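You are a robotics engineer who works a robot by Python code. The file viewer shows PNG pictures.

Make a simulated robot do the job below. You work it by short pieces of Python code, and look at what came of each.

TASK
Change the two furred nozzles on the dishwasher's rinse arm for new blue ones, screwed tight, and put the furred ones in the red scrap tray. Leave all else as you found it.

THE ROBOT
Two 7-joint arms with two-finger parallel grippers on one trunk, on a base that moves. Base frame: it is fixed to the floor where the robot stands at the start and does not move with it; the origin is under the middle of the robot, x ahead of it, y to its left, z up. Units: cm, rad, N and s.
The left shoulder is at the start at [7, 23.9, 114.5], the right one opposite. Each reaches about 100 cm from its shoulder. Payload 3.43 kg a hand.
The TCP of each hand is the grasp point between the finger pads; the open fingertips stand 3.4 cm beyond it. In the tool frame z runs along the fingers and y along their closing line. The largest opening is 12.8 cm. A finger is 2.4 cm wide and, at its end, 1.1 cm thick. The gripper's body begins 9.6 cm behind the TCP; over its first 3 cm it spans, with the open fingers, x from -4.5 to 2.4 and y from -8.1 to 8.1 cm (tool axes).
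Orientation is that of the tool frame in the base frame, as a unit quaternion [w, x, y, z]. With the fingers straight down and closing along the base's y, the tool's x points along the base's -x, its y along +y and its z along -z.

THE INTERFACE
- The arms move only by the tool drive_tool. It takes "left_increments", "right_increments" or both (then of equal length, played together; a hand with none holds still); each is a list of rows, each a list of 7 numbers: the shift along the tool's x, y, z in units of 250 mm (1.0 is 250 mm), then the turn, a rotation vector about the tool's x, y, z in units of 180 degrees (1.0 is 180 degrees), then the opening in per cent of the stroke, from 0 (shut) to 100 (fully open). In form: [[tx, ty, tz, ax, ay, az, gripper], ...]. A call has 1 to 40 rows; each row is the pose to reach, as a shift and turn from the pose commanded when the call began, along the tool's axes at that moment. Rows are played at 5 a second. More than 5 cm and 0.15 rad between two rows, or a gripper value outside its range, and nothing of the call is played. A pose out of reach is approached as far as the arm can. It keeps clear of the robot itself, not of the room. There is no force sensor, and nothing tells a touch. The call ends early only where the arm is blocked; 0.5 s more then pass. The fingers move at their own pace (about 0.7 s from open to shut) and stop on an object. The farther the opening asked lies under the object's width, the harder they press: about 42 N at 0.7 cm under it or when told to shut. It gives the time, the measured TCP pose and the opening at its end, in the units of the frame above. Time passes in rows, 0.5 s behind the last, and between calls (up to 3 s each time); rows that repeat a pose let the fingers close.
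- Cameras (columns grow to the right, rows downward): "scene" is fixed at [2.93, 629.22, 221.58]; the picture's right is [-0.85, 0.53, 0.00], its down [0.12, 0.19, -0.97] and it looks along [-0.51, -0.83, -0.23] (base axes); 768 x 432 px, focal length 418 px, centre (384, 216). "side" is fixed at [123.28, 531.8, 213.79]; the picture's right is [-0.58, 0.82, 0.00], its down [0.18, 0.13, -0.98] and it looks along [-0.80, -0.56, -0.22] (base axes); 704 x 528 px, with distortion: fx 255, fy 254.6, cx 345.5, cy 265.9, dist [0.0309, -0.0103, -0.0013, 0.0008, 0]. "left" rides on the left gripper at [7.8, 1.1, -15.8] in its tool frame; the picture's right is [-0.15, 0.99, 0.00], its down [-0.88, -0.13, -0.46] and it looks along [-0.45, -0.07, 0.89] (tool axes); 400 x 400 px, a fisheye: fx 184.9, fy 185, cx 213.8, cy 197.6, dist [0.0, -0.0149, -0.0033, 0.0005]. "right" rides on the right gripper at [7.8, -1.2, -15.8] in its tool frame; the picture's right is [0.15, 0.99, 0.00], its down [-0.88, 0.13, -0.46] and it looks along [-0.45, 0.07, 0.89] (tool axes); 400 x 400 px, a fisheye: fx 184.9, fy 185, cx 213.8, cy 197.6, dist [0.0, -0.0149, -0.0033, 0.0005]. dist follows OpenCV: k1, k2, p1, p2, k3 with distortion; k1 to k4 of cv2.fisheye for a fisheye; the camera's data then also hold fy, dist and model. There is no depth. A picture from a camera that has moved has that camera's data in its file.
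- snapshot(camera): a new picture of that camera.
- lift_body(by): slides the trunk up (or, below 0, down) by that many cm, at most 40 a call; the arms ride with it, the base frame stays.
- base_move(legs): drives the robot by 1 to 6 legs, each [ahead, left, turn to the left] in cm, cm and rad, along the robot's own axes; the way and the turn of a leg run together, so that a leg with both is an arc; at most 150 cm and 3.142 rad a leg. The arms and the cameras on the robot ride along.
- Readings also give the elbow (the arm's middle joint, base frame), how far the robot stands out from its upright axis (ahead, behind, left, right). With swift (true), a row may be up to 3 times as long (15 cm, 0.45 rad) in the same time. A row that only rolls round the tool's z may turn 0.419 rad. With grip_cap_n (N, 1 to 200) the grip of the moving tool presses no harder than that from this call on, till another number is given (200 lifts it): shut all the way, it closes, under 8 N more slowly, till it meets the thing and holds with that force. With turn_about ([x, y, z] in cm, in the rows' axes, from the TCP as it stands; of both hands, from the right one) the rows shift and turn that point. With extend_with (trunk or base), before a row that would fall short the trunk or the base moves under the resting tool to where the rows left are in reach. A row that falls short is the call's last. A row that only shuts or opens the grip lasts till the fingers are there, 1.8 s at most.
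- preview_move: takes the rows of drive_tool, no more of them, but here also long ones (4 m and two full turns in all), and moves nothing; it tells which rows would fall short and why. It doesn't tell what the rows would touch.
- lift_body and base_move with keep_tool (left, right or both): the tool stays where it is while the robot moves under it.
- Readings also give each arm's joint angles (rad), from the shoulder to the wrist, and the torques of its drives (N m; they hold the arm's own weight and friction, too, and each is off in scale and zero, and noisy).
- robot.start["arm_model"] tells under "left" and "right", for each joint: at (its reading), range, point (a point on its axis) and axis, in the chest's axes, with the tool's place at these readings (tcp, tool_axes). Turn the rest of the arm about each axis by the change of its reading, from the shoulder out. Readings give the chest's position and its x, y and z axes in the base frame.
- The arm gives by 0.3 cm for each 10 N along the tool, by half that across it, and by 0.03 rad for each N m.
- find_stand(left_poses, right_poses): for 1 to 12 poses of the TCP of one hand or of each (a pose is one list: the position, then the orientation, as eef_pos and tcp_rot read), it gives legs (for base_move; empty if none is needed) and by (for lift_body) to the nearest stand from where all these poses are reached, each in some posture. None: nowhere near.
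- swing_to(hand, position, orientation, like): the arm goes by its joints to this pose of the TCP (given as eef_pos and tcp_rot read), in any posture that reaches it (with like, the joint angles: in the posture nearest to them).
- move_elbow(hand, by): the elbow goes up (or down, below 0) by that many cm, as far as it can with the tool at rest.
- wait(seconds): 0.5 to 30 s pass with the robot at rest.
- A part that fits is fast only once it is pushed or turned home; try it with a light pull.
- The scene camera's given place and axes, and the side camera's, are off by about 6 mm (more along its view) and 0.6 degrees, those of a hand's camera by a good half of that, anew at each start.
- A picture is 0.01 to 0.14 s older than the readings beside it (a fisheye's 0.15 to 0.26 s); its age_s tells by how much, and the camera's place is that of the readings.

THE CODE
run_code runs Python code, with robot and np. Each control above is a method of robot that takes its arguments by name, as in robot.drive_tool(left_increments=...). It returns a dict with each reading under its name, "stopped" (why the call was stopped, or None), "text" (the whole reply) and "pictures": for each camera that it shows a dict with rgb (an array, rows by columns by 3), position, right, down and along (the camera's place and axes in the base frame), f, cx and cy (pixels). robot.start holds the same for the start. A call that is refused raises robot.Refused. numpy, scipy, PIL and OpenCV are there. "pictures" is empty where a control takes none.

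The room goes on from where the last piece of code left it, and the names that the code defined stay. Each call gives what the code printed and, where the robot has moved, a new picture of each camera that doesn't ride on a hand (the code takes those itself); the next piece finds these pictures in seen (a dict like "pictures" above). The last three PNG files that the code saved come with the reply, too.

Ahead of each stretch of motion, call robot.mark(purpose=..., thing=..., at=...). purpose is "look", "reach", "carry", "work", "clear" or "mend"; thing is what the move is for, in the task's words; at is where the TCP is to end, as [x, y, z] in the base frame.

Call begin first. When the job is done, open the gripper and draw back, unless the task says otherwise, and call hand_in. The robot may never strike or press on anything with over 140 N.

Request:
begin()

```text
The code runs in /workdir/runs/start0.
time_s: 0.0
left_eef_pos: [62.78, -10.96, 115.71]
left_tcp_rot: [-0.001, 0.001, 1.0, 0.001]
left_opening: 12.79
left_joint angles: [1.794, -0.11, -1.159, 1.035, 1.569, -2.012, 1.19]
left_joint torques: [19.07, 1.58, 7.52, 3.1, 0.42, -0.3, -0.79]
left_elbow: [48.17, 16.37, 125.08]
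right_eef_pos: [38.94, -45.09, 106.96]
right_tcp_rot: [-0.001, -0.001, 1.0, 0.0]
right_opening: 12.77
right_joint angles: [1.475, 1.403, -0.932, 2.206, -1.241, 2.012, -2.271]
right_joint torques: [10.35, 2.86, 6.94, -1.74, 0.13, 0.07, -0.01]
right_elbow: [16.72, -65.73, 115.55]
trunk travel left (down, up): [-62.5, 31.5]
robot x, y, heading: [0.12, 0.2, 0.004]
stands out: [68.0, 29.9, 30.3, 73.9]
chest position: [0.43, -0.32, 114.47]
chest axes: [[1.0, 0.0, -0.0036], [0.0, 1.0, 0.0024], [0.0036, -0.0024, 1.0]]
at 0 s; pictures: scene, side
```

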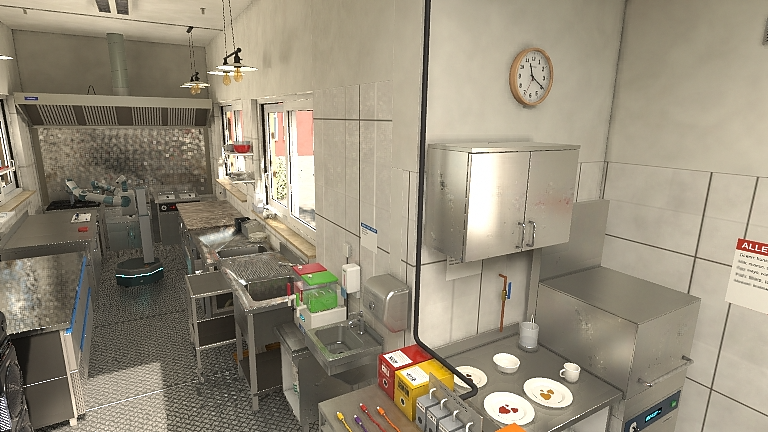

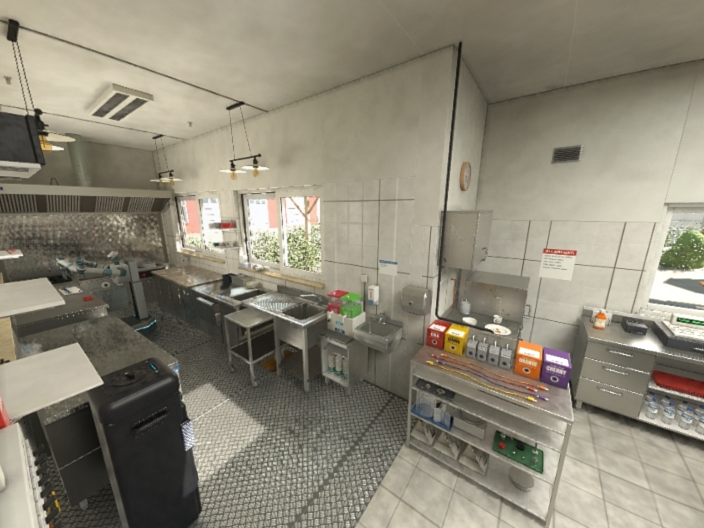

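```python
from PIL import Image
import cv2
print(robot.start.keys())
print(robot.start['arm_model'])
print(robot.start['text'])
P={}
for c in ['left','right']:
    r=robot.snapshot(camera=c)
    p=r['pictures'][c]; P[c]=p
    print({k:v for k,v in p.items() if k!='rgb'})
    Image.fromarray(p['rgb']).resize((1000,1000),Image.LANCZOS).save(f'{c}.png')
s=robot.start['pictures']['scene']['rgb']
Image.fromarray(s[150:310,0:220]).resize((1320,960),Image.LANCZOS).save('sc.png')
```

```text
dict_keys(['stopped', 'text', 'time_s', 'left_eef_pos', 'left_tcp_rot', 'left_opening', 'left_joint angles', 'left_joint torques', 'left_elbow', 'right_eef_pos', 'right_tcp_rot', 'right_opening', 'right_joint angles', 'right_joint torques', 'right_elbow', 'trunk travel left (down, up)', 'robot x, y, heading', 'stands out', 'chest position', 'chest axes', 'pictures', 'arm_model'])
{'left': {'at': [1.7942, -0.10978, -1.15838, 1.03446, 1.56923, -2.01254, 1.19066], 'range': [[-1.15192, 2.96706], [-0.40143, 2.56563], [-2.56563, 2.56563], [0.03491, 2.51327], [-2.86234, 2.86234], [-2.00713, 2.00713], [-3.00197, 3.00197]], 'point': [[6.58, 16.6, 0.02], [6.58, 24.22, 0.0], [19.03, 22.82, 2.88], [47.46, 16.58, 10.8], [54.08, 8.77, 15.47], [61.71, -10.41, 25.38], [61.75, -10.42, 19.88]], 'axis': [[0.0, -1.0, 0.0024], [-0.225, 0.0023, 0.9743], [-0.9685, 0.109, -0.2239], [0.1634, -0.4006, -0.9016], [-0.3333, 0.8377, -0.4326], [-0.9283, -0.3718, -0.0048], [-0.0065, 0.0034, 1.0]], 'slides': [False, False, False, False, False, False, False], 'tcp': [61.86, -10.49, 1.78], 'tool_axes': [[-1.0, -0.0008, -0.0065], [-0.0008, 1.0, -0.0034], [0.0065, -0.0034, -1.0]]}, 'right': {'at': [1.4755, 1.40377, -0.93113, 2.20592, -1.24163, 2.01167, -2.27085], 'range': [[-1.15192, 2.96706], [-0.40143, 2.56563], [-2.56563, 2.56563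], [0.03491, 2.51327], [-2.86234, 2.86234], [-2.00713, 2.00713], [-3.00197, 3.00197]], 'point': [[6.58, -16.06, 0.1], [6.58, -23.67, 0.12], [8.71, -36.34, -0.05], [16.43, -65.48, 1.27], [24.74, -60.34, 6.85], [38.01, -44.46, 16.64], [38.04, -44.49, 11.14]], 'axis': [[0.0, -1.0, 0.0024], [-0.0915, -0.0024, -0.9958], [0.1656, -0.9861, -0.0129], [-0.5127, -0.0972, 0.853], [0.5799, 0.6935, 0.4276], [-0.7649, 0.6441, -0.0073], [0.0062, -0.004, -1.0]], 'slides': [False, False, False, False, False, False, False], 'tcp': [38.16, -44.56, -6.96], 'tool_axes': [[-1.0, -0.0002, -0.0062], [-0.0002, 1.0, -0.004], [0.0062, -0.004, -1.0]]}}
time_s: 0.0
left_eef_pos: [62.78, -10.96, 115.71]
left_tcp_rot: [-0.001, 0.001, 1.0, 0.001]
left_opening: 12.79
left_joint angles: [1.794, -0.11, -1.159, 1.035, 1.569, -2.012, 1.19]
left_joint torques: [19.07, 1.58, 7.52, 3.1, 0.42, -0.3, -0.79]
left_elbow: [48.17, 16.37, 125.08]
right_eef_pos: [38.94, -45.09, 106.96]
right_tcp_rot: [-0.001, -0.001, 1.0, 0.0]
right_opening: 12.77
right_joint angles: [1.475, 1.403, -0.932, 2.206, -1.241, 2.012, -2.271]
right_joint torques: [10.35, 2.86, 6.94, -1.74, 0.13, 0.07, -0.01]
right_elbow: [16.72, -65.73, 115.55]
trunk travel left (down, up): [-62.5, 31.5]
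robot x, y, heading: [0.12, 0.2, 0.004]
stands out: [68.0, 29.9, 30.3, 73.9]
chest position: [0.43, -0.32, 114.47]
chest axes: [[1.0, 0.0, -0.0036], [0.0, 1.0, 0.0024], [0.0036, -0.0024, 1.0]]
{'position': array([ 54.87,  -9.99, 131.48]), 'right': array([0.1465, 0.9892, 0.0015]), 'down': array([ 0.8812, -0.1311,  0.4543]), 'along': array([ 0.4495, -0.0653, -0.8909]), 'f': 184.9, 'cx': 213.8, 'cy': 197.6, 'fy': 185.0, 'dist': array([ 0.    , -0.0149, -0.0033,  0.0005]), 'model': 'fisheye', 'age_s': 0.236}
{'position': array([ 31.03, -46.34, 122.8 ]), 'right': array([-0.1456,  0.9894,  0.0031]), 'down': array([0.8816, 0.1284, 0.4542]), 'along': array([ 0.449 ,  0.0688, -0.8909]), 'f': 184.9, 'cx': 213.8, 'cy': 197.6, 'fy': 185.0, 'dist': array([ 0.    , -0.0149, -0.0033,  0.0005]), 'model': 'fisheye', 'age_s': 0.186}
at 0 s; pictures: left.png, right.png, sc.png
```

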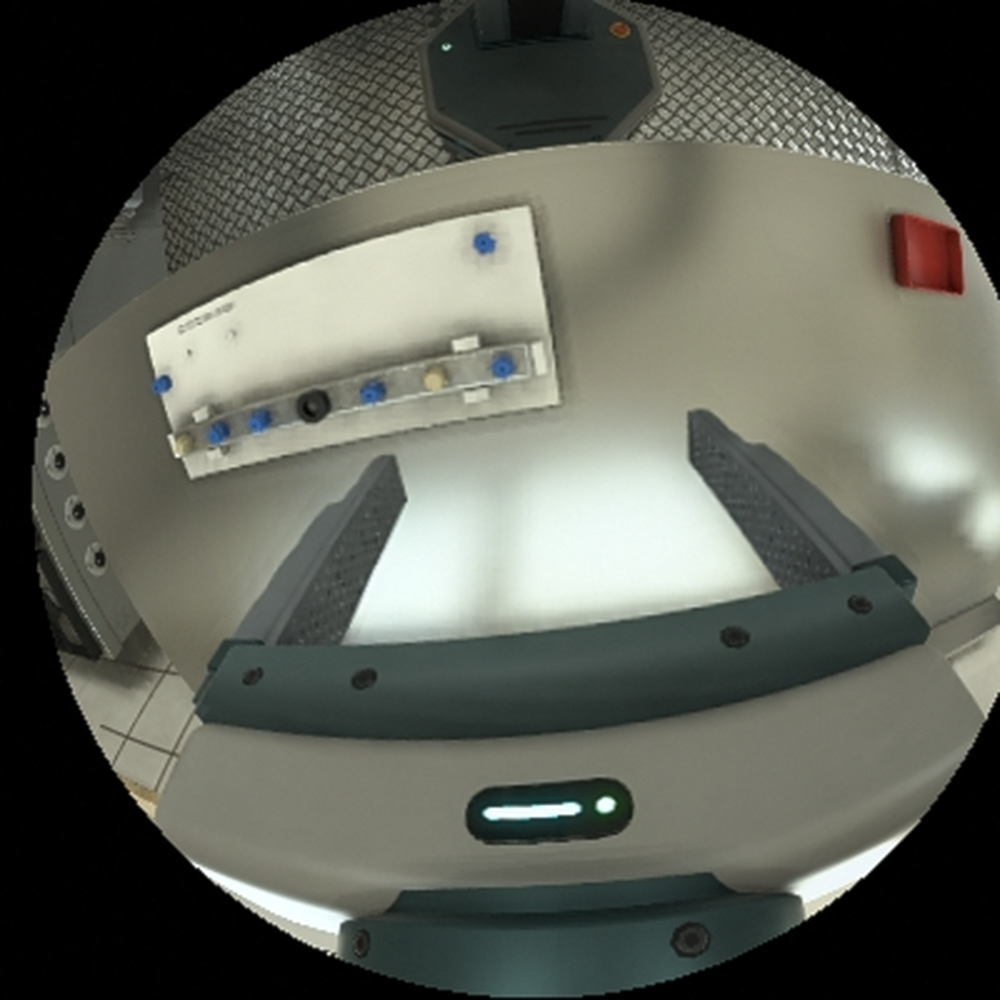

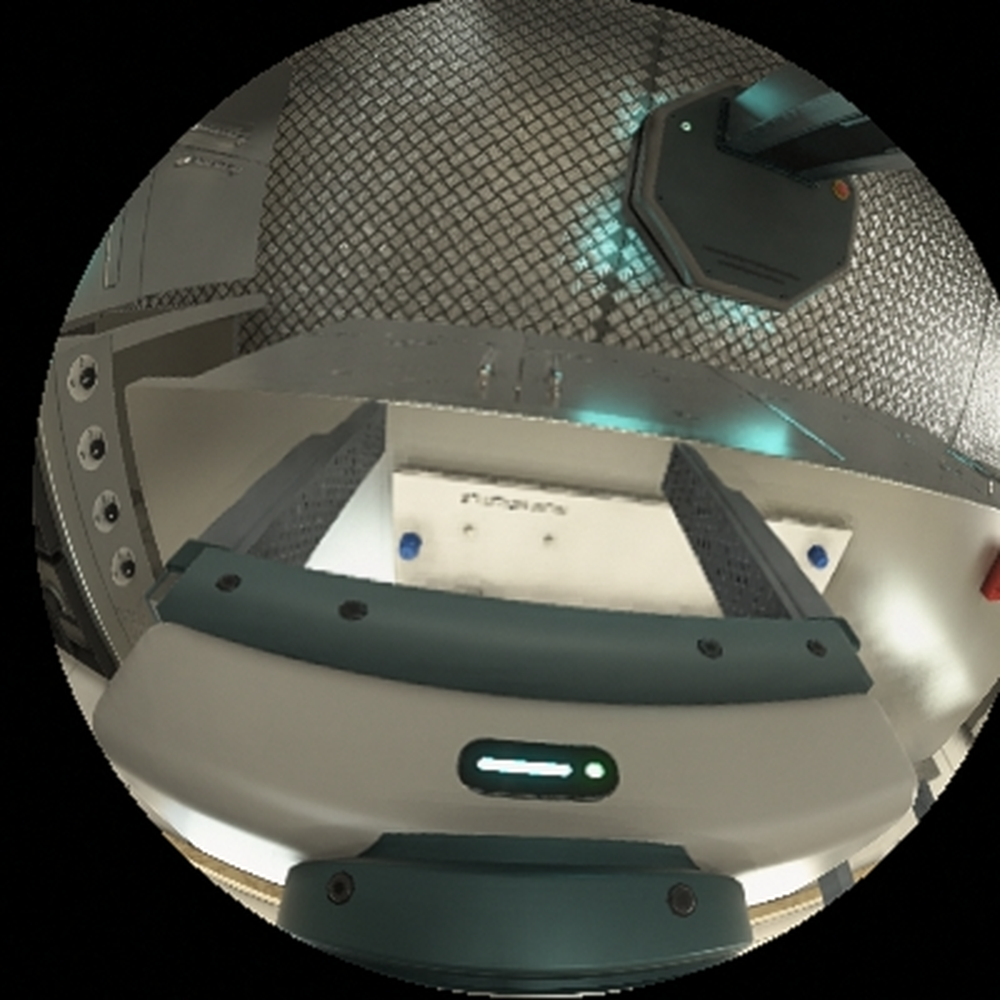

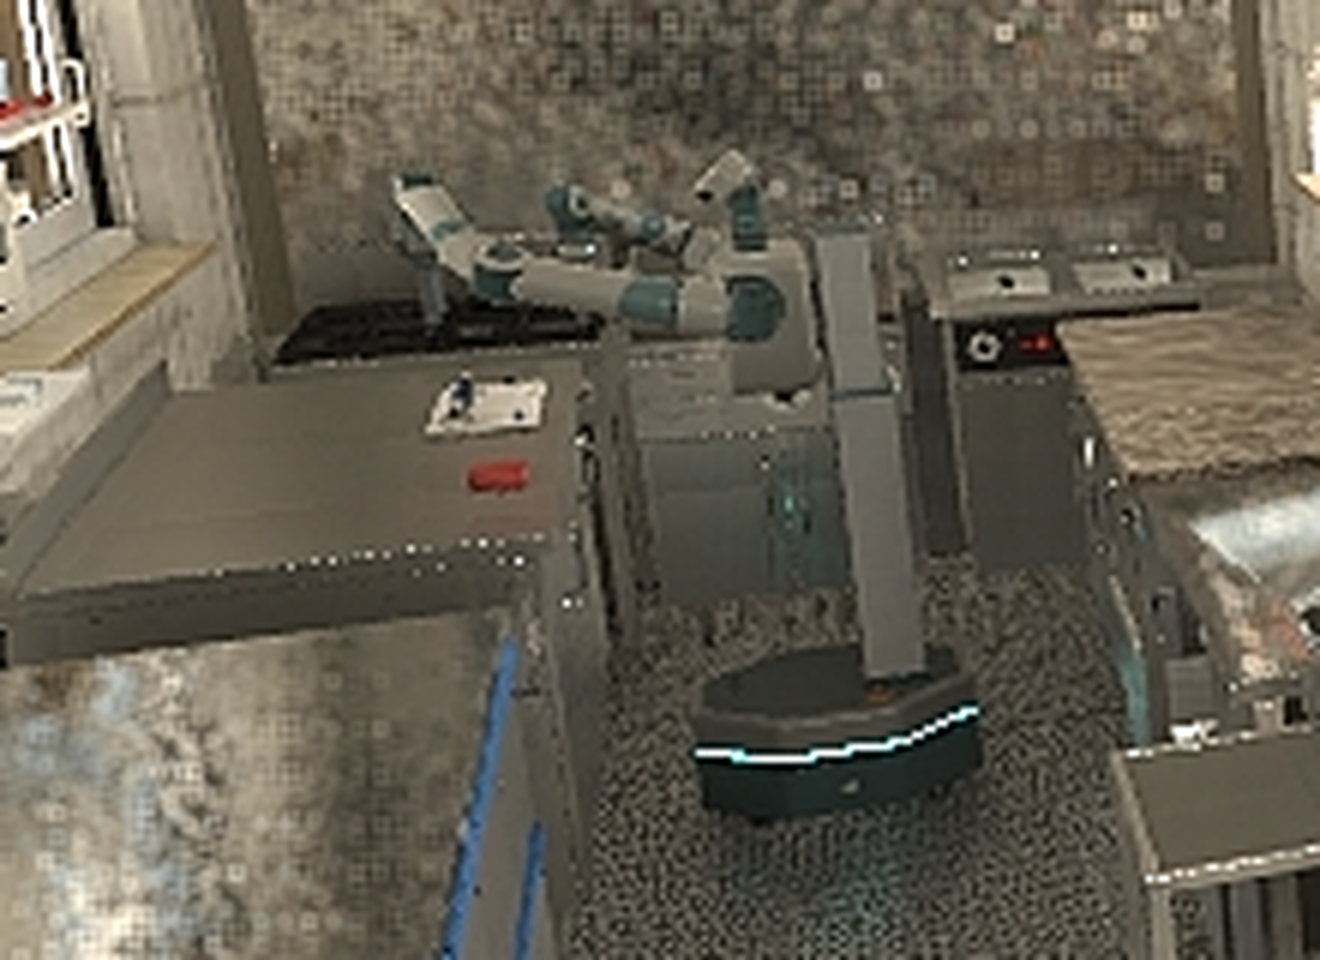

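```python
from scipy.spatial.transform import Rotation as Rot
def ray(p,u,v):
    x=(u-p['cx'])/p['f']; y=(v-p['cy'])/p.get('fy',p['f'])
    if p.get('model')=='fisheye':
        td=np.hypot(x,y); k=p['dist']; t=td
        for _ in range(20):
            t=t-(t*(1+k[0]*t**2+k[1]*t**4+k[2]*t**6+k[3]*t**8)-td)/(1+3*k[0]*t**2+5*k[1]*t**4+7*k[2]*t**6+9*k[3]*t**8)
        s=np.sin(t)/max(td,1e-9); d=np.array([x*s,y*s,np.cos(t)])
    else:
        d=np.array([x,y,1.]); d/=np.linalg.norm(d)
    return d[0]*np.array(p['right'])+d[1]*np.array(p['down'])+d[2]*np.array(p['along'])
def proj(p,X):
    X=np.asarray(X,float); d=X-np.array(p['position'])
    a=d@np.array(p['right']); b=d@np.array(p['down']); c=d@np.array(p['along'])
    if p.get('model')=='fisheye':
        r=np.hypot(a,b); t=np.arctan2(r,c); k=p['dist']
        td=t*(1+k[0]*t**2+k[1]*t**4+k[2]*t**6+k[3]*t**8)
        s=td/np.maximum(r,1e-9)
        return np.stack([p['cx']+p['f']*a*s,p['cy']+p['fy']*b*s],-1)
    return np.stack([p['cx']+p['f']*a/c,p['cy']+p['f']*b/c],-1)
def onz(p,u,v,z):
    d=ray(p,u,v); o=np.array(p['position']); return o+d*(z-o[2])/d[2]
def tri(obs):
    A=np.zeros((3,3)); b=np.zeros(3)
    for p,u,v in obs:
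        d=ray(p,u,v); M=np.eye(3)-np.outer(d,d); A+=M; b+=M@np.array(p['position'])
    X=np.linalg.solve(A,b)
    return X,[np.round(proj(p,X)-[u,v],2) for p,u,v in obs]
def crop(p,u0,v0,u1,v1,s,name=None,pts=()):
    im=cv2.resize(p['rgb'][v0:v1,u0:u1],None,fx=s,fy=s,interpolation=cv2.INTER_CUBIC)
    im=np.ascontiguousarray(im)
    for q in pts:
        uv=proj(p,q); cv2.drawMarker(im,(int((uv[0]-u0+.5)*s),int((uv[1]-v0+.5)*s)),(255,0,0),cv2.MARKER_CROSS,12,1)
    if name: Image.fromarray(im).save(name)
    return im
def ortho(p,z,x0,x1,y0,y1,s=20,name=None,grid=True):
    # picture: right=+y, down=+x
    ys=np.arange(y0,y1,1/s); xs=np.arange(x0,x1,1/s)
    Y,X=np.meshgrid(ys,xs); uv=proj(p,np.stack([X,Y,np.full_like(X,z)],-1)).astype(np.float32)
    im=cv2.remap(p['rgb'],uv[...,0],uv[...,1],cv2.INTER_CUBIC)
    if grid:
        st=5 if (y1-y0)>20 else 1
        for y in np.arange(np.ceil(y0/st)*st,y1,st):
            cv2.line(im,(int((y-y0)*s),0),(int((y-y0)*s),8),(255,0,0),1); cv2.putText(im,f'{y:.0f}',(int((y-y0)*s)-10,22),0,.45,(255,0,0),1)
        for x in np.arange(np.ceil(x0/st)*st,x1,st):
            cv2.line(im,(0,int((x-x0)*s)),(8,int((x-x0)*s)),(255,0,0),1); cv2.putText(im,f'{x:.0f}',(10,int((x-x0)*s)+4),0,.45,(255,0,0),1)
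    if name: Image.fromarray(im).save(name)
    return im
L0,R0=P['left'],P['right']
f=lambda a:(a+.5)/2.5-.5
for nm,l,r in [('newA',(484,243),(817,556)),('newB',(162,384),(409,546)),('hole1',(189,353),(468,529)),('hole2',(232,334),(548,539)),('corner',(529,207),(851,526)),('corner2',(146,335),(393,471))]:
    print(nm,tri([(L0,f(l[0]),f(l[1])),(R0,f(r[0]),f(r[1]))]))
crop(L0,50,70,240,200,7,'a.png');crop(R0,140,170,360,260,6,'b.png')
```

```text
newA (array([ 50.97051177, -13.88971644,  88.95452312]), [array([ 0.12, -0.26]), array([-0.2 ,  0.16])])
newB (array([ 54.87367189, -54.32159749,  89.32413186]), [array([ 0.53, -0.9 ]), array([-0.93,  0.99])])
hole1 (array([ 52.75842487, -49.17401066,  88.4299297 ]), [array([ 0.43, -0.77]), array([-0.78,  0.81])])
hole2 (array([ 52.6846216 , -42.06220955,  88.47654144]), [array([ 0.38, -0.72]), array([-0.68,  0.69])])
corner (array([47.91124966, -9.38510773, 87.30435942]), [array([ 0.35, -0.8 ]), array([-0.58,  0.47])])
corner2 (array([ 48.15765199, -56.0627443 ,  88.37370444]), [array([ 0.52, -0.9 ]), array([-1.02,  1.03])])
at 0 s; pictures: a.png, b.png
```

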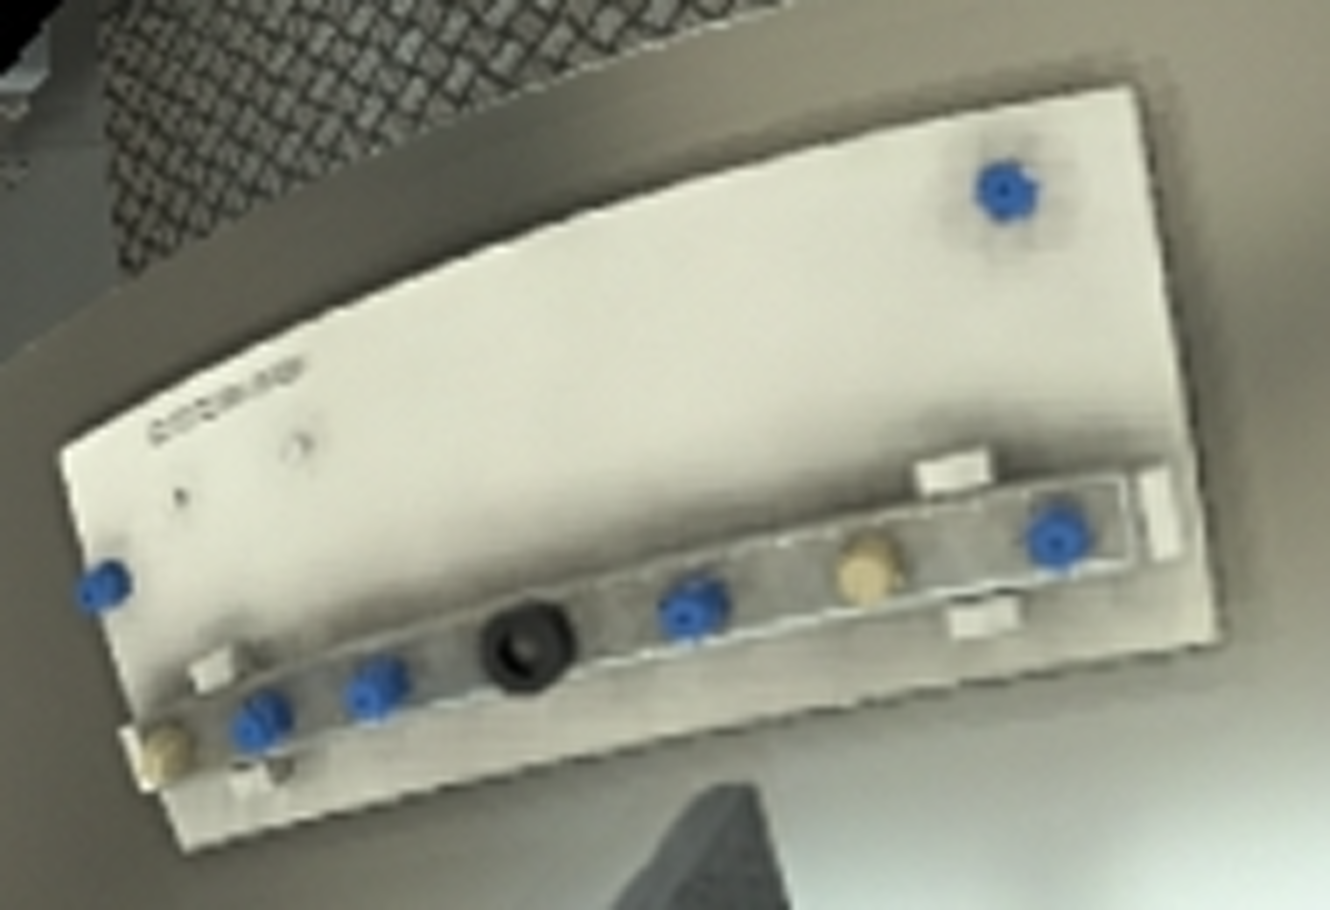

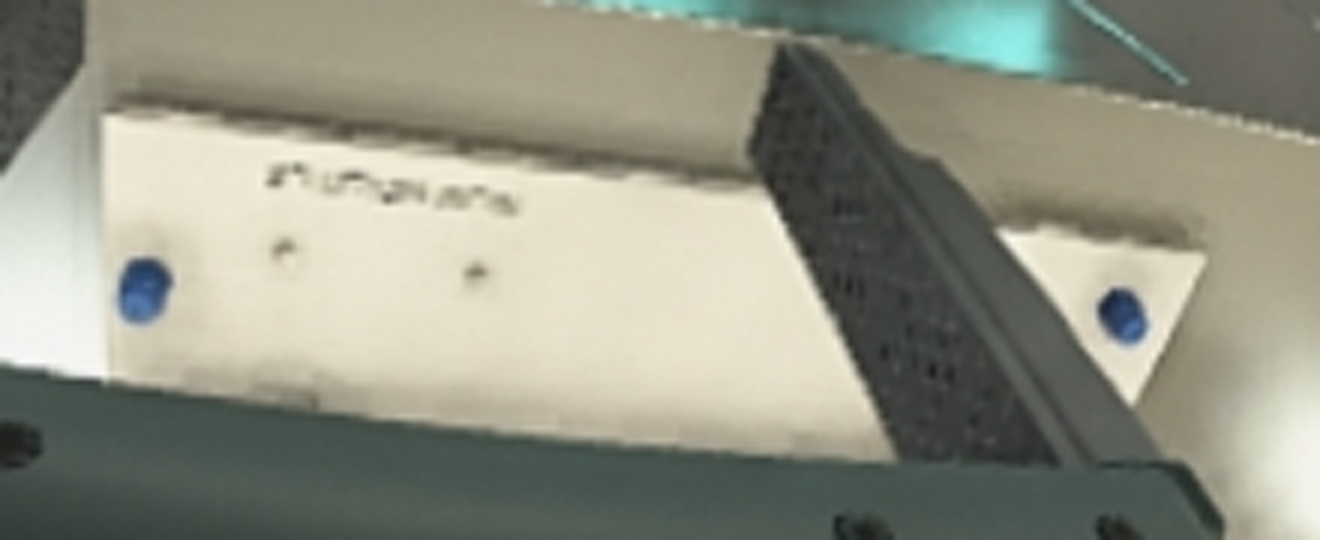

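```python
ortho(L0,88,42,72,-62,-4,22,'a.png')
ortho(R0,88,42,72,-62,-4,22,'b.png')
ortho(L0,87,35,75,-12,45,20,'c.png')
for nm,(u,v) in dict(n1=(165,755),n2=(257,725),n3=(372,690),hub=(520,650),n4=(686,615),n5=(865,575),n6=(1057,542)).items():
    print(nm,[onz(L0,50+(u+.5)/7-.5,70+(v+.5)/7-.5,z).round(1) for z in (91,93)])
```

```text
n1 [array([ 62.8, -52.5,  91. ]), array([ 62.4, -50.4,  93. ])]
n2 [array([ 62.7, -46.5,  91. ]), array([ 62.3, -44.7,  93. ])]
n3 [array([ 62.6, -40.2,  91. ]), array([ 62.2, -38.7,  93. ])]
hub [array([ 62.5, -33.3,  91. ]), array([ 62.1, -32.2,  93. ])]
n4 [array([ 62.6, -26.7,  91. ]), array([ 62.2, -25.9,  93. ])]
n5 [array([ 62.5, -20.3,  91. ]), array([ 62.1, -19.8,  93. ])]
n6 [array([ 62.5, -14. ,  91. ]), array([ 62.1, -13.8,  93. ])]
at 0 s; pictures: a.png, b.png, c.png
```

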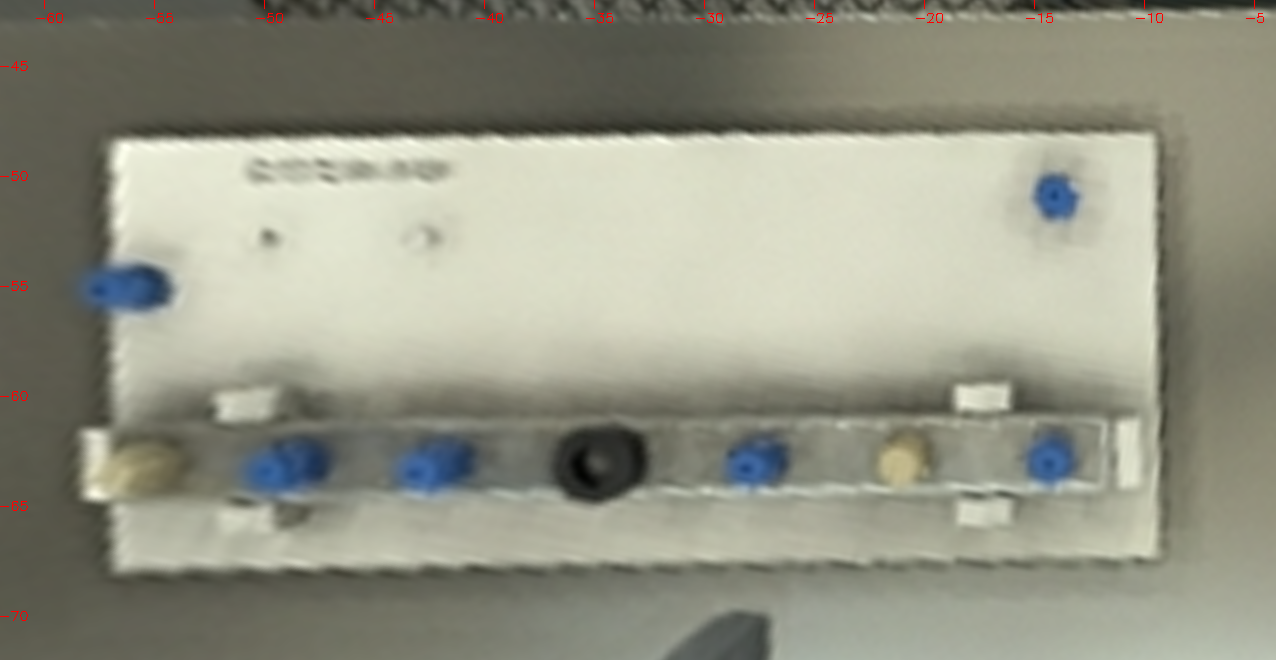

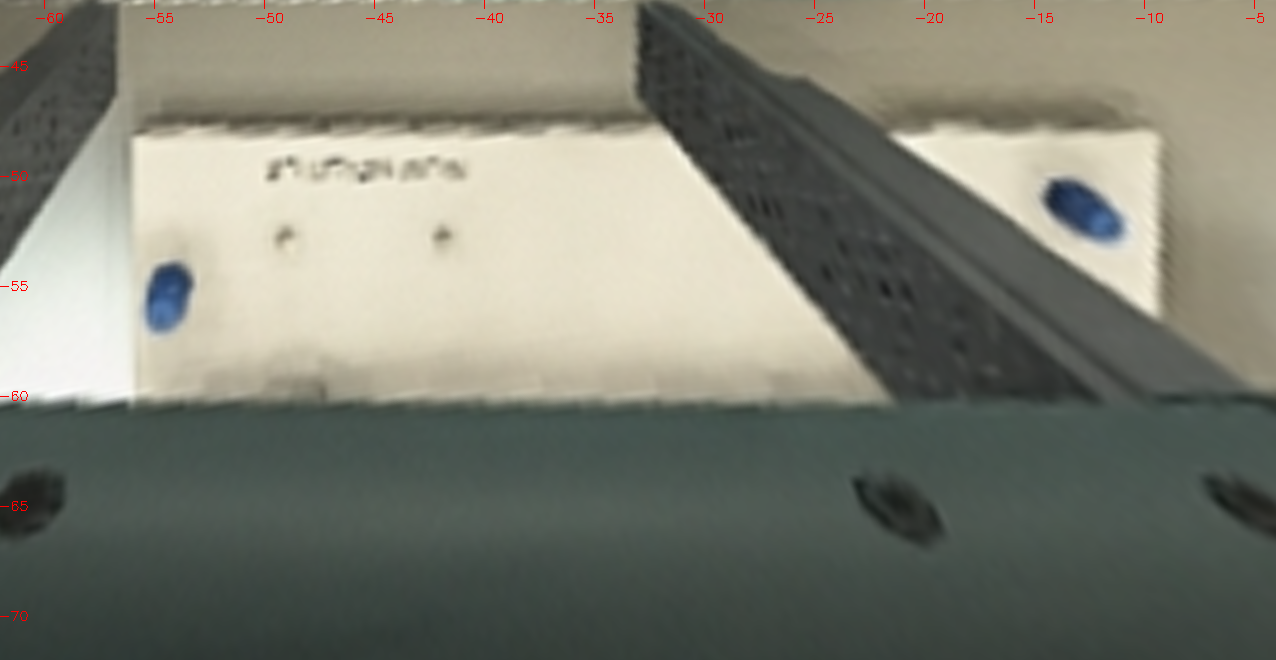

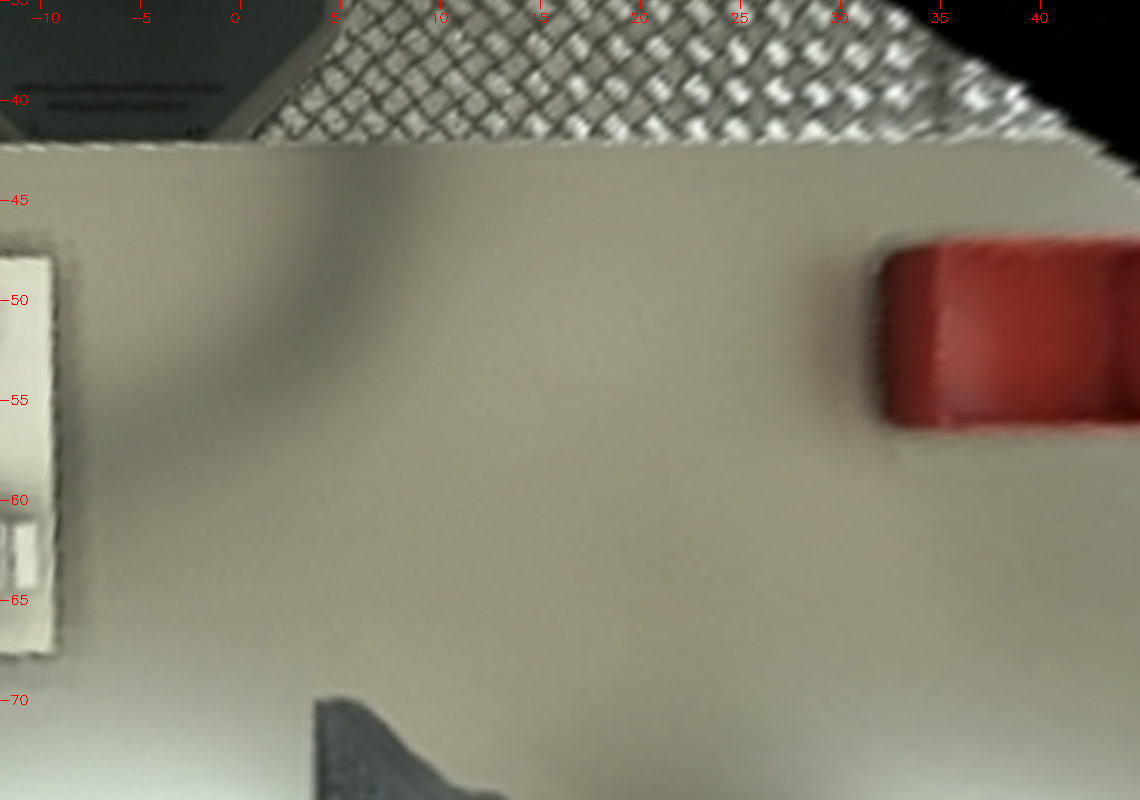

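```python
RD=np.diag([-1.,1,-1])
def Ryaw(a): return Rot.from_euler('z',a).as_matrix()@RD
def q2R(q): return Rot.from_quat([q[1],q[2],q[3],q[0]]).as_matrix()
def R2q(R):
    q=Rot.from_matrix(R).as_quat(); return [q[3],q[0],q[1],q[2]]
last=robot.start
CMD={h:dict(p=np.array(last[h+'_eef_pos'],float),yaw=0.0,g=100.0,lean=np.zeros(3)) for h in('left','right')}
def Rof(yaw,lean): return Rot.from_rotvec(lean).as_matrix()@Ryaw(yaw)
def mkrows(h,poses):
    c=CMD[h]; R=Rof(c['yaw'],c['lean']); rows=[]
    for p,yaw,g,lean in poses:
        t=R.T@(np.array(p)-c['p'])/25
        rv=Rot.from_matrix(R.T@Rof(yaw,lean)).as_rotvec()/np.pi
        rows.append([float(x) for x in (*t,*rv,np.clip(g,0,100))])
    return rows
def path(h,wps,v=3.0,w=0.14,ease=True):
    # wps: list of dict(p,yaw,g,lean); returns row poses, corners slightly rounded by the controller
    c=CMD[h]; S=[np.r_[c['p'],c['yaw'],c['g'],c['lean']]]; T=[0.]
    for wp in wps:
        s=S[-1].copy()
        if 'p' in wp: s[:3]=wp['p']
        if 'yaw' in wp: s[3]=wp['yaw']
        if 'g' in wp: s[4]=wp['g']
        if 'lean' in wp: s[5:]=wp['lean']
        d=s-S[-1]
        T.append(T[-1]+max(np.linalg.norm(d[:3])/wp.get('v',v),(abs(d[3])+np.linalg.norm(d[5:]))/wp.get('w',w),wp.get('n',1e-3))); S.append(s)
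    S=np.array(S); tot=T[-1]
    if ease and tot>2:
        n=int(np.ceil(tot+1)); ww=np.ones(n); ww[0]=ww[-1]=.5; ts=np.cumsum(ww)/ww.sum()*tot
    else:
        n=max(1,int(np.ceil(tot))); ts=np.arange(1,n+1)/n*tot
    out=[]
    for t in ts:
        s=np.array([np.interp(t,T,S[:,k]) for k in range(8)]); out.append((s[:3],s[3],s[4],s[5:]))
    return out
LOG=[]
def show(r,h):
    R=q2R(r[h+'_tcp_rot']); c=CMD[h]
    e=Rot.from_matrix(R@Rof(c['yaw'],c['lean']).T).as_rotvec()
    print(f"t={r['time_s']} {h} pos {np.round(r[h+'_eef_pos'],2)} err {np.round(np.array(r[h+'_eef_pos'])-c['p'],2)} yaw {c['yaw']:.3f} roterr {np.round(e,3)} open {r[h+'_opening']} q {np.round(r[h+'_joint angles'],2)} tq {r[h+'_joint torques']} stopped {r['stopped']}")
def play(h,poses,quiet=False,**kw):
    global last
    r=robot.drive_tool(**{h+'_increments':mkrows(h,poses)},**kw); last=r
    p,yaw,g,lean=poses[-1]; CMD[h]=dict(p=np.array(p,float),yaw=float(yaw),g=float(g),lean=np.array(lean,float))
    LOG.append((h,dict(CMD[h]),{k:v for k,v in r.items() if k!='pictures'}))
    if not quiet: show(r,h)
    if r['stopped']: print(r['text'])
    return r
def go(h,wps,v=3.0,w=0.14,ease=True,**kw): return play(h,path(h,wps,v,w,ease),**kw)
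def prev(h,wps):
    poses=path(h,wps,v=8,w=0.8,ease=False)
    r=robot.preview_move(**{h+'_increments':mkrows(h,poses)}); print(r['text']); return r
SN=[]
def snap(h):
    r=robot.snapshot(camera=h); p=dict(r['pictures'][h]); p['hand']=h
    src=r if h+'_eef_pos' in r else last
    p['tcp']=np.array(src[h+'_eef_pos'],float); p['R']=q2R(src[h+'_tcp_rot']); p['open']=src[h+'_opening']; p['cmd']=dict(CMD[h]); SN.append(p); return p
r=robot.snapshot(camera='left'); print(r.keys()); print(r['text'])
prev('left',[dict(p=[62.5,-20.3,100],yaw=-2.5),dict(p=[62.5,-20.3,94],yaw=-3.7)])
prev('left',[dict(p=[62.5,-20.3,100]),dict(p=[62.5,-20.3,94]),dict(yaw=1.7)])
prev('right',[dict(p=[62.8,-52.5,100],yaw=-2.5),dict(p=[62.8,-52.5,94],yaw=-4.7)])
print(robot.find_stand(right_poses=[[62.8,-52.5,94,0,0,1,0],[52,37,94,0,0,1,0]])['text'])
print(robot.find_stand(left_poses=[[62.8,-52.5,94,0,0,1,0],[52,37,94,0,0,1,0]])['text'])
```

```text
dict_keys(['stopped', 'text', 'taken', 'pictures'])
taken
left hand would fall short: row 5 (row 5: joint 2, 7 at its end (1 is at the shoulder); short by 0.4 cm and 0.541 rad; another posture of the arm reaches the last pose; with extend_with the robot looks for a place from which the rows are in reach)
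every row is in reach
right hand would fall short: row 5, 6 (row 5: joint 7 at its end (1 is at the shoulder); short by 0.9 cm and 2.182 rad; another posture of the arm reaches the last pose; with extend_with the robot looks for a place from which the rows are in reach)
legs: [[7.5, 7.5, 0.0], [0.0, 0.0, 0.262]]
by: 10.0
legs: [[7.5, -30.0, 0.0], [0.0, 0.0, -0.262]]
by: 0.0
at 0 s; pictures: scene, side
```

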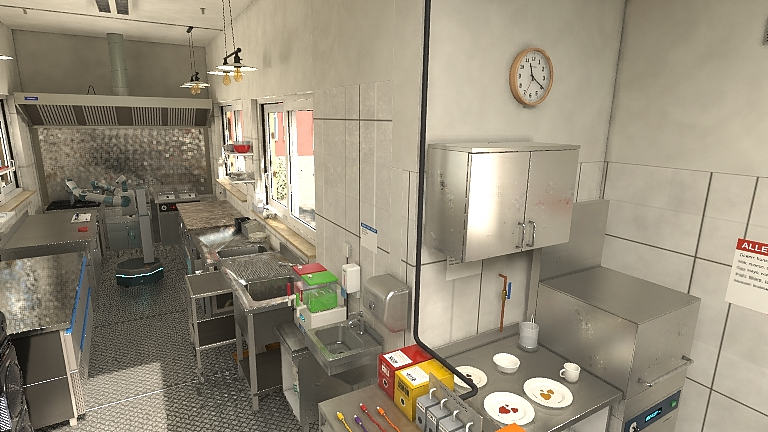

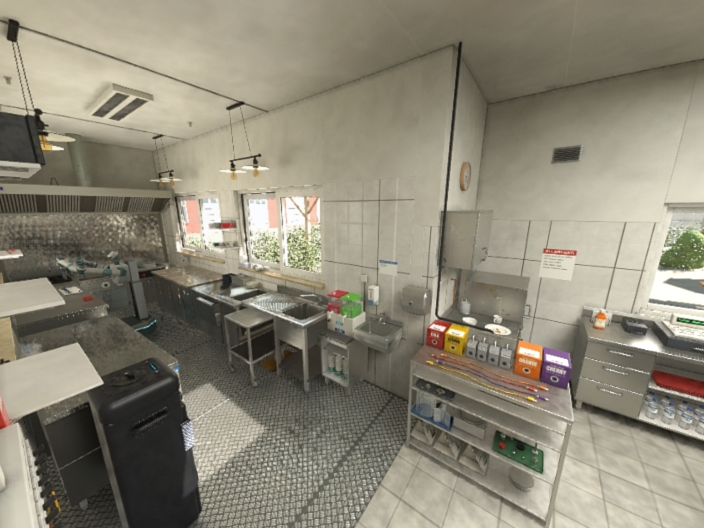

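```python
from scipy.optimize import least_squares
AM=robot.start['arm_model']
def fk(h,q,chest=None):
    m=AM[h]; R=np.eye(3); t=np.zeros(3); el=None
    for i in range(7):
        a=np.array(m['axis'][i]); a=a/np.linalg.norm(a); p=np.array(m['point'][i])
        if i==3: el=R@p+t
        Ri=Rot.from_rotvec(a*(q[i]-m['at'][i])).as_matrix()
        t=t+R@(p-Ri@p); R=R@Ri
    P_=R@np.array(m['tcp'])+t; Rt=R@np.array(m['tool_axes']).T
    cp=np.array(last['chest position']) if chest is None else np.array(chest); C=np.array(last['chest axes']).T
    return C@P_+cp,C@Rt,C@el+cp
def ik(h,p,R,q0,chest=None,elz=None):
    rg=np.array(AM[h]['range'])
    def fr(q):
        P_,Rt,el=fk(h,q,chest)
        e=np.r_[(P_-p),30*Rot.from_matrix(Rt@R.T).as_rotvec(),0.02*(q-q0)]
        if elz is not None: e=np.r_[e,0.05*(el[2]-elz)]
        return e
    s=least_squares(fr,np.clip(q0,rg[:,0]+1e-3,rg[:,1]-1e-3),bounds=(rg[:,0],rg[:,1]))
    return s.x,np.linalg.norm(s.fun[:6]),fk(h,s.x,chest)[2]
for h in('left','right'): print(fk(h,last[h+'_joint angles']))
for h,p in(('left',[62.5,-20.3,94]),('left',[51,-14,92]),('left',[52,37,94]),('right',[62.8,-52.5,94]),('right',[62.5,-20.3,94]),('right',[55,-54,92])):
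    for elz in (None,105,115,125):
        q,e,el=ik(h,np.array(p),Ryaw(0),np.array(last[h+'_joint angles']),elz=elz); print(h,p,elz,q.round(2),round(e,2),el.round(1))
```

```text
(array([ 62.29194707, -10.83577272, 115.9730537 ]), array([[-1.00002216e+00,  3.16764750e-04,  3.37619775e-03],
       [ 3.45197424e-04,  1.00000869e+00, -6.89725110e-04],
       [-3.37914171e-03, -6.83420586e-04, -1.00003033e+00]]), array([ 47.92968421,  16.22397932, 125.12854909]))
(array([ 38.55469208, -44.8353503 , 107.22361421]), array([[-1.00002447e+00, -1.48447026e-03,  6.03008264e-04],
       [-1.45200300e-03,  1.00000854e+00, -1.59612757e-03],
       [-6.01473988e-04, -1.59575573e-03, -1.00003512e+00]]), array([ 16.89857262, -65.79527309, 115.51326506]))
left [62.5, -20.3, 94] None [ 1.51 -0.26 -1.35  0.96  1.38 -1.73  1.2 ] 0.0 [ 47.5   9.6 112.8]
left [62.5, -20.3, 94] 105 [ 1.28 -0.37 -0.86  0.96  0.82 -2.01  1.06] 0.0 [ 45.    5.9 105.4]
left [62.5, -20.3, 94] 115 [ 1.58 -0.25 -1.47  0.96  1.52 -1.65  1.21] 0.0 [ 47.7  10.  115. ]
left [62.5, -20.3, 94] 125 [ 1.87 -0.31 -2.06  0.96  2.16 -1.3   1.11] 0.0 [ 45.5   8.  125. ]
left [51, -14, 92] None [ 1.4  -0.04 -1.34  1.61  1.4  -1.82  1.61] 0.0 [ 49.2  18.9 107.9]
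left [51, -14, 92] 105 [ 1.32 -0.07 -1.24  1.61  1.32 -1.91  1.59] 0.0 [ 48.5  18.  105. ]
left [51, -14, 92] 115 [ 1.58 -0.02 -1.55  1.61  1.58 -1.59  1.63] 0.0 [ 49.8  19.8 115. ]
left [51, -14, 92] 125 [ 1.84 -0.06 -1.86  1.61  1.84 -1.26  1.58] 0.0 [ 48.3  18.4 125. ]
left [52, 37, 94] None [ 1.37  1.1  -1.22  2.02  1.56 -1.76  0.9 ] 0.0 [ 28.8  60.8 111.2]
left [52, 37, 94] 105 [ 1.08  1.02 -0.83  2.02  1.47 -1.96  0.89] 0.0 [ 29.7  59.1 105. ]
left [52, 37, 94] 115 [ 1.58  1.12 -1.5   2.02  1.61 -1.64  0.89] 0.0 [ 28.4  61.1 115. ]
left [52, 37, 94] 125 [ 2.11  1.05 -2.2   2.02  1.75 -1.33  0.86] 0.0 [ 28.1  59.8 125. ]
right [62.8, -52.5, 94] None [ 1.37  1.06 -1.17  1.41 -1.71  1.78 -2.82] 0.0 [ 30.4 -59.8 111.1]
right [62.8, -52.5, 94] 105 [ 1.11  0.95 -0.7   1.41 -1.93  1.99 -2.88] 0.0 [ 31.9 -57.7 105. ]
right [62.8, -52.5, 94] 115 [ 1.58  1.08 -1.5   1.41 -1.58  1.65 -2.81] 0.0 [ 30.  -60.3 115. ]
right [62.8, -52.5, 94] 125 [ 2.08  0.99 -2.32  1.41 -1.25  1.32 -2.86] 0.0 [ 30.3 -58.5 125. ]
right [62.5, -20.3, 94] None [ 1.39  0.63 -1.22  1.7  -1.68  1.84 -2.11] 0.0 [ 43.1 -46.7 109.2]
right [62.5, -20.3, 94] 105 [ 1.27  0.58 -1.02  1.7  -1.79  1.98 -2.13] 0.0 [ 43.2 -45.1 105. ]
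right [62.5, -20.3, 94] 115 [ 1.58  0.66 -1.5   1.7  -1.56  1.65 -2.1 ] 0.0 [ 42.8 -47.7 115. ]
right [62.5, -20.3, 94] 125 [ 1.9   0.62 -1.98  1.7  -1.33  1.33 -2.14] 0.0 [ 42.2 -46.3 125. ]
right [55, -54, 92] None [ 1.26  1.25 -1.13  1.67 -1.66  1.72 -2.75] 0.0 [ 23.  -63.7 110.8]
right [55, -54, 92] 105 [ 0.93  1.15 -0.64  1.67 -1.8   1.91 -2.78] 0.0 [ 24.  -62.3 105. ]
right [55, -54, 92] 115 [ 1.6   1.27 -1.58  1.67 -1.56  1.59 -2.75] 0.0 [ 22.7 -64.  115. ]
right [55, -54, 92] 125 [ 2.27  1.15 -2.52  1.67 -1.32  1.26 -2.79] 0.0 [ 23.6 -62.2 125. ]
at 0 s; pictures: none, as the robot has not moved
```

```python
def mkrows(h,poses):
    c=CMD[h]; R=Rof(c['yaw'],c['lean']); rows=[]; pv=np.zeros(3)
    for p,yaw,g,lean in poses:
        t=R.T@(np.array(p)-c['p'])/25
        rv=Rot.from_matrix(R.T@Rof(yaw,lean)).as_rotvec(); n=np.linalg.norm(rv)
        if n>1e-6:
            cands=[rv/n*(n+2*np.pi*k) for k in(-1,0,1)]; rv=min(cands,key=lambda x:np.linalg.norm(x-pv))
        pv=rv
        rows.append([float(x) for x in (*t,*(rv/np.pi),np.clip(g,0,100))])
    return rows
prev('left',[dict(p=[62.5,-20.3,100],yaw=-2.5),dict(p=[62.5,-20.3,94],yaw=-4.0),dict(yaw=1.6)])
prev('right',[dict(p=[62.8,-52.5,100],yaw=-2.5),dict(p=[62.8,-52.5,94],yaw=-5.6),dict(yaw=0)])
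prev('right',[dict(p=[62.8,-52.5,100],yaw=-2.5),dict(p=[52,0,100]),dict(p=[52,20,98]),dict(p=[52,36,94],lean=[0.5,0,0])])
```

```text
every row is in reach
every row is in reach
right hand would fall short: row 11, 12, 13, 14, 15 (row 11: the arm would meet the other arm; short by 2.8 cm and 0.0 rad; another posture of the arm reaches the last pose; with extend_with the robot looks for a place from which the rows are in reach)
at 0 s; pictures: scene, side
```

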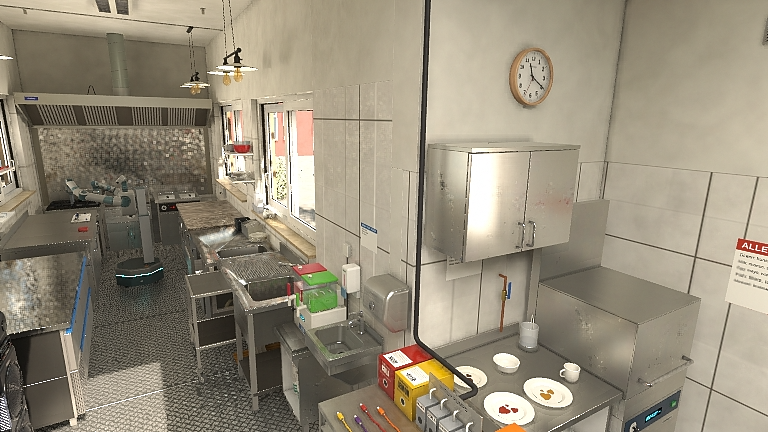

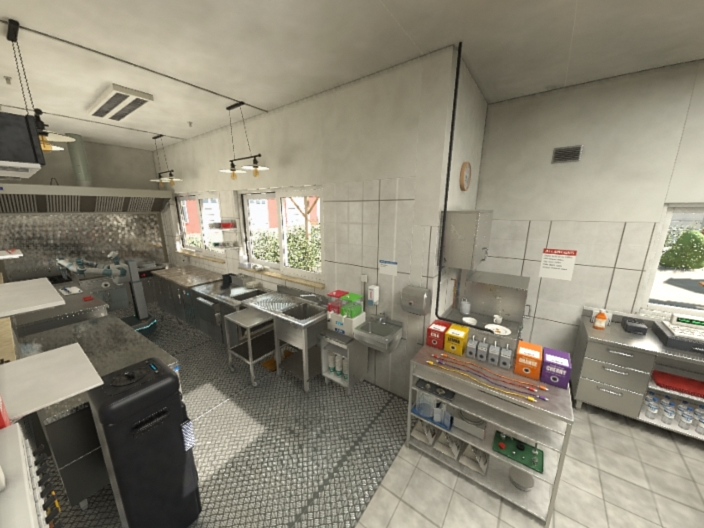

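```python
L0['hand']='left';L0['tcp']=np.array(robot.start['left_eef_pos']);L0['R']=q2R(robot.start['left_tcp_rot'])
R0['hand']='right';R0['tcp']=np.array(robot.start['right_eef_pos']);R0['R']=q2R(robot.start['right_tcp_rot'])
robot.mark(purpose='reach',thing='furred nozzle (left one)',at=[62.5,-20.3,99])
go('left',[dict(p=[62.6,-17,105],yaw=-1.3,g=60)]); L1=snap('left')
go('left',[dict(p=[62.5,-19.7,100.5],yaw=-2.6,g=45)]); L2=snap('left')
for p,n in((L1,'a.png'),(L2,'b.png')): crop(p,0,0,400,400,3,n)
```

```text
t=3.9 left pos [ 62.37 -16.9  105.18] err [-0.23  0.1   0.18] yaw -1.300 roterr [ 0.005  0.004 -0.001] open 7.7 q [ 1.77 -0.17 -1.45  1.03  1.69 -1.74 -0.07] tq [18.41, 1.66, 8.27, 3.19, 0.47, -0.33, -0.82] stopped None
t=7.1 left pos [ 62.22 -19.63 100.47] err [-0.28  0.07 -0.03] yaw -2.600 roterr [ 0.004 -0.001  0.001] open 5.81 q [ 1.68 -0.23 -1.45  1.    1.61 -1.7  -1.36] tq [18.24, 0.93, 7.91, 2.53, 0.39, -0.13, -0.81] stopped None
at 7 s; pictures: scene, side, a.png, b.png
```

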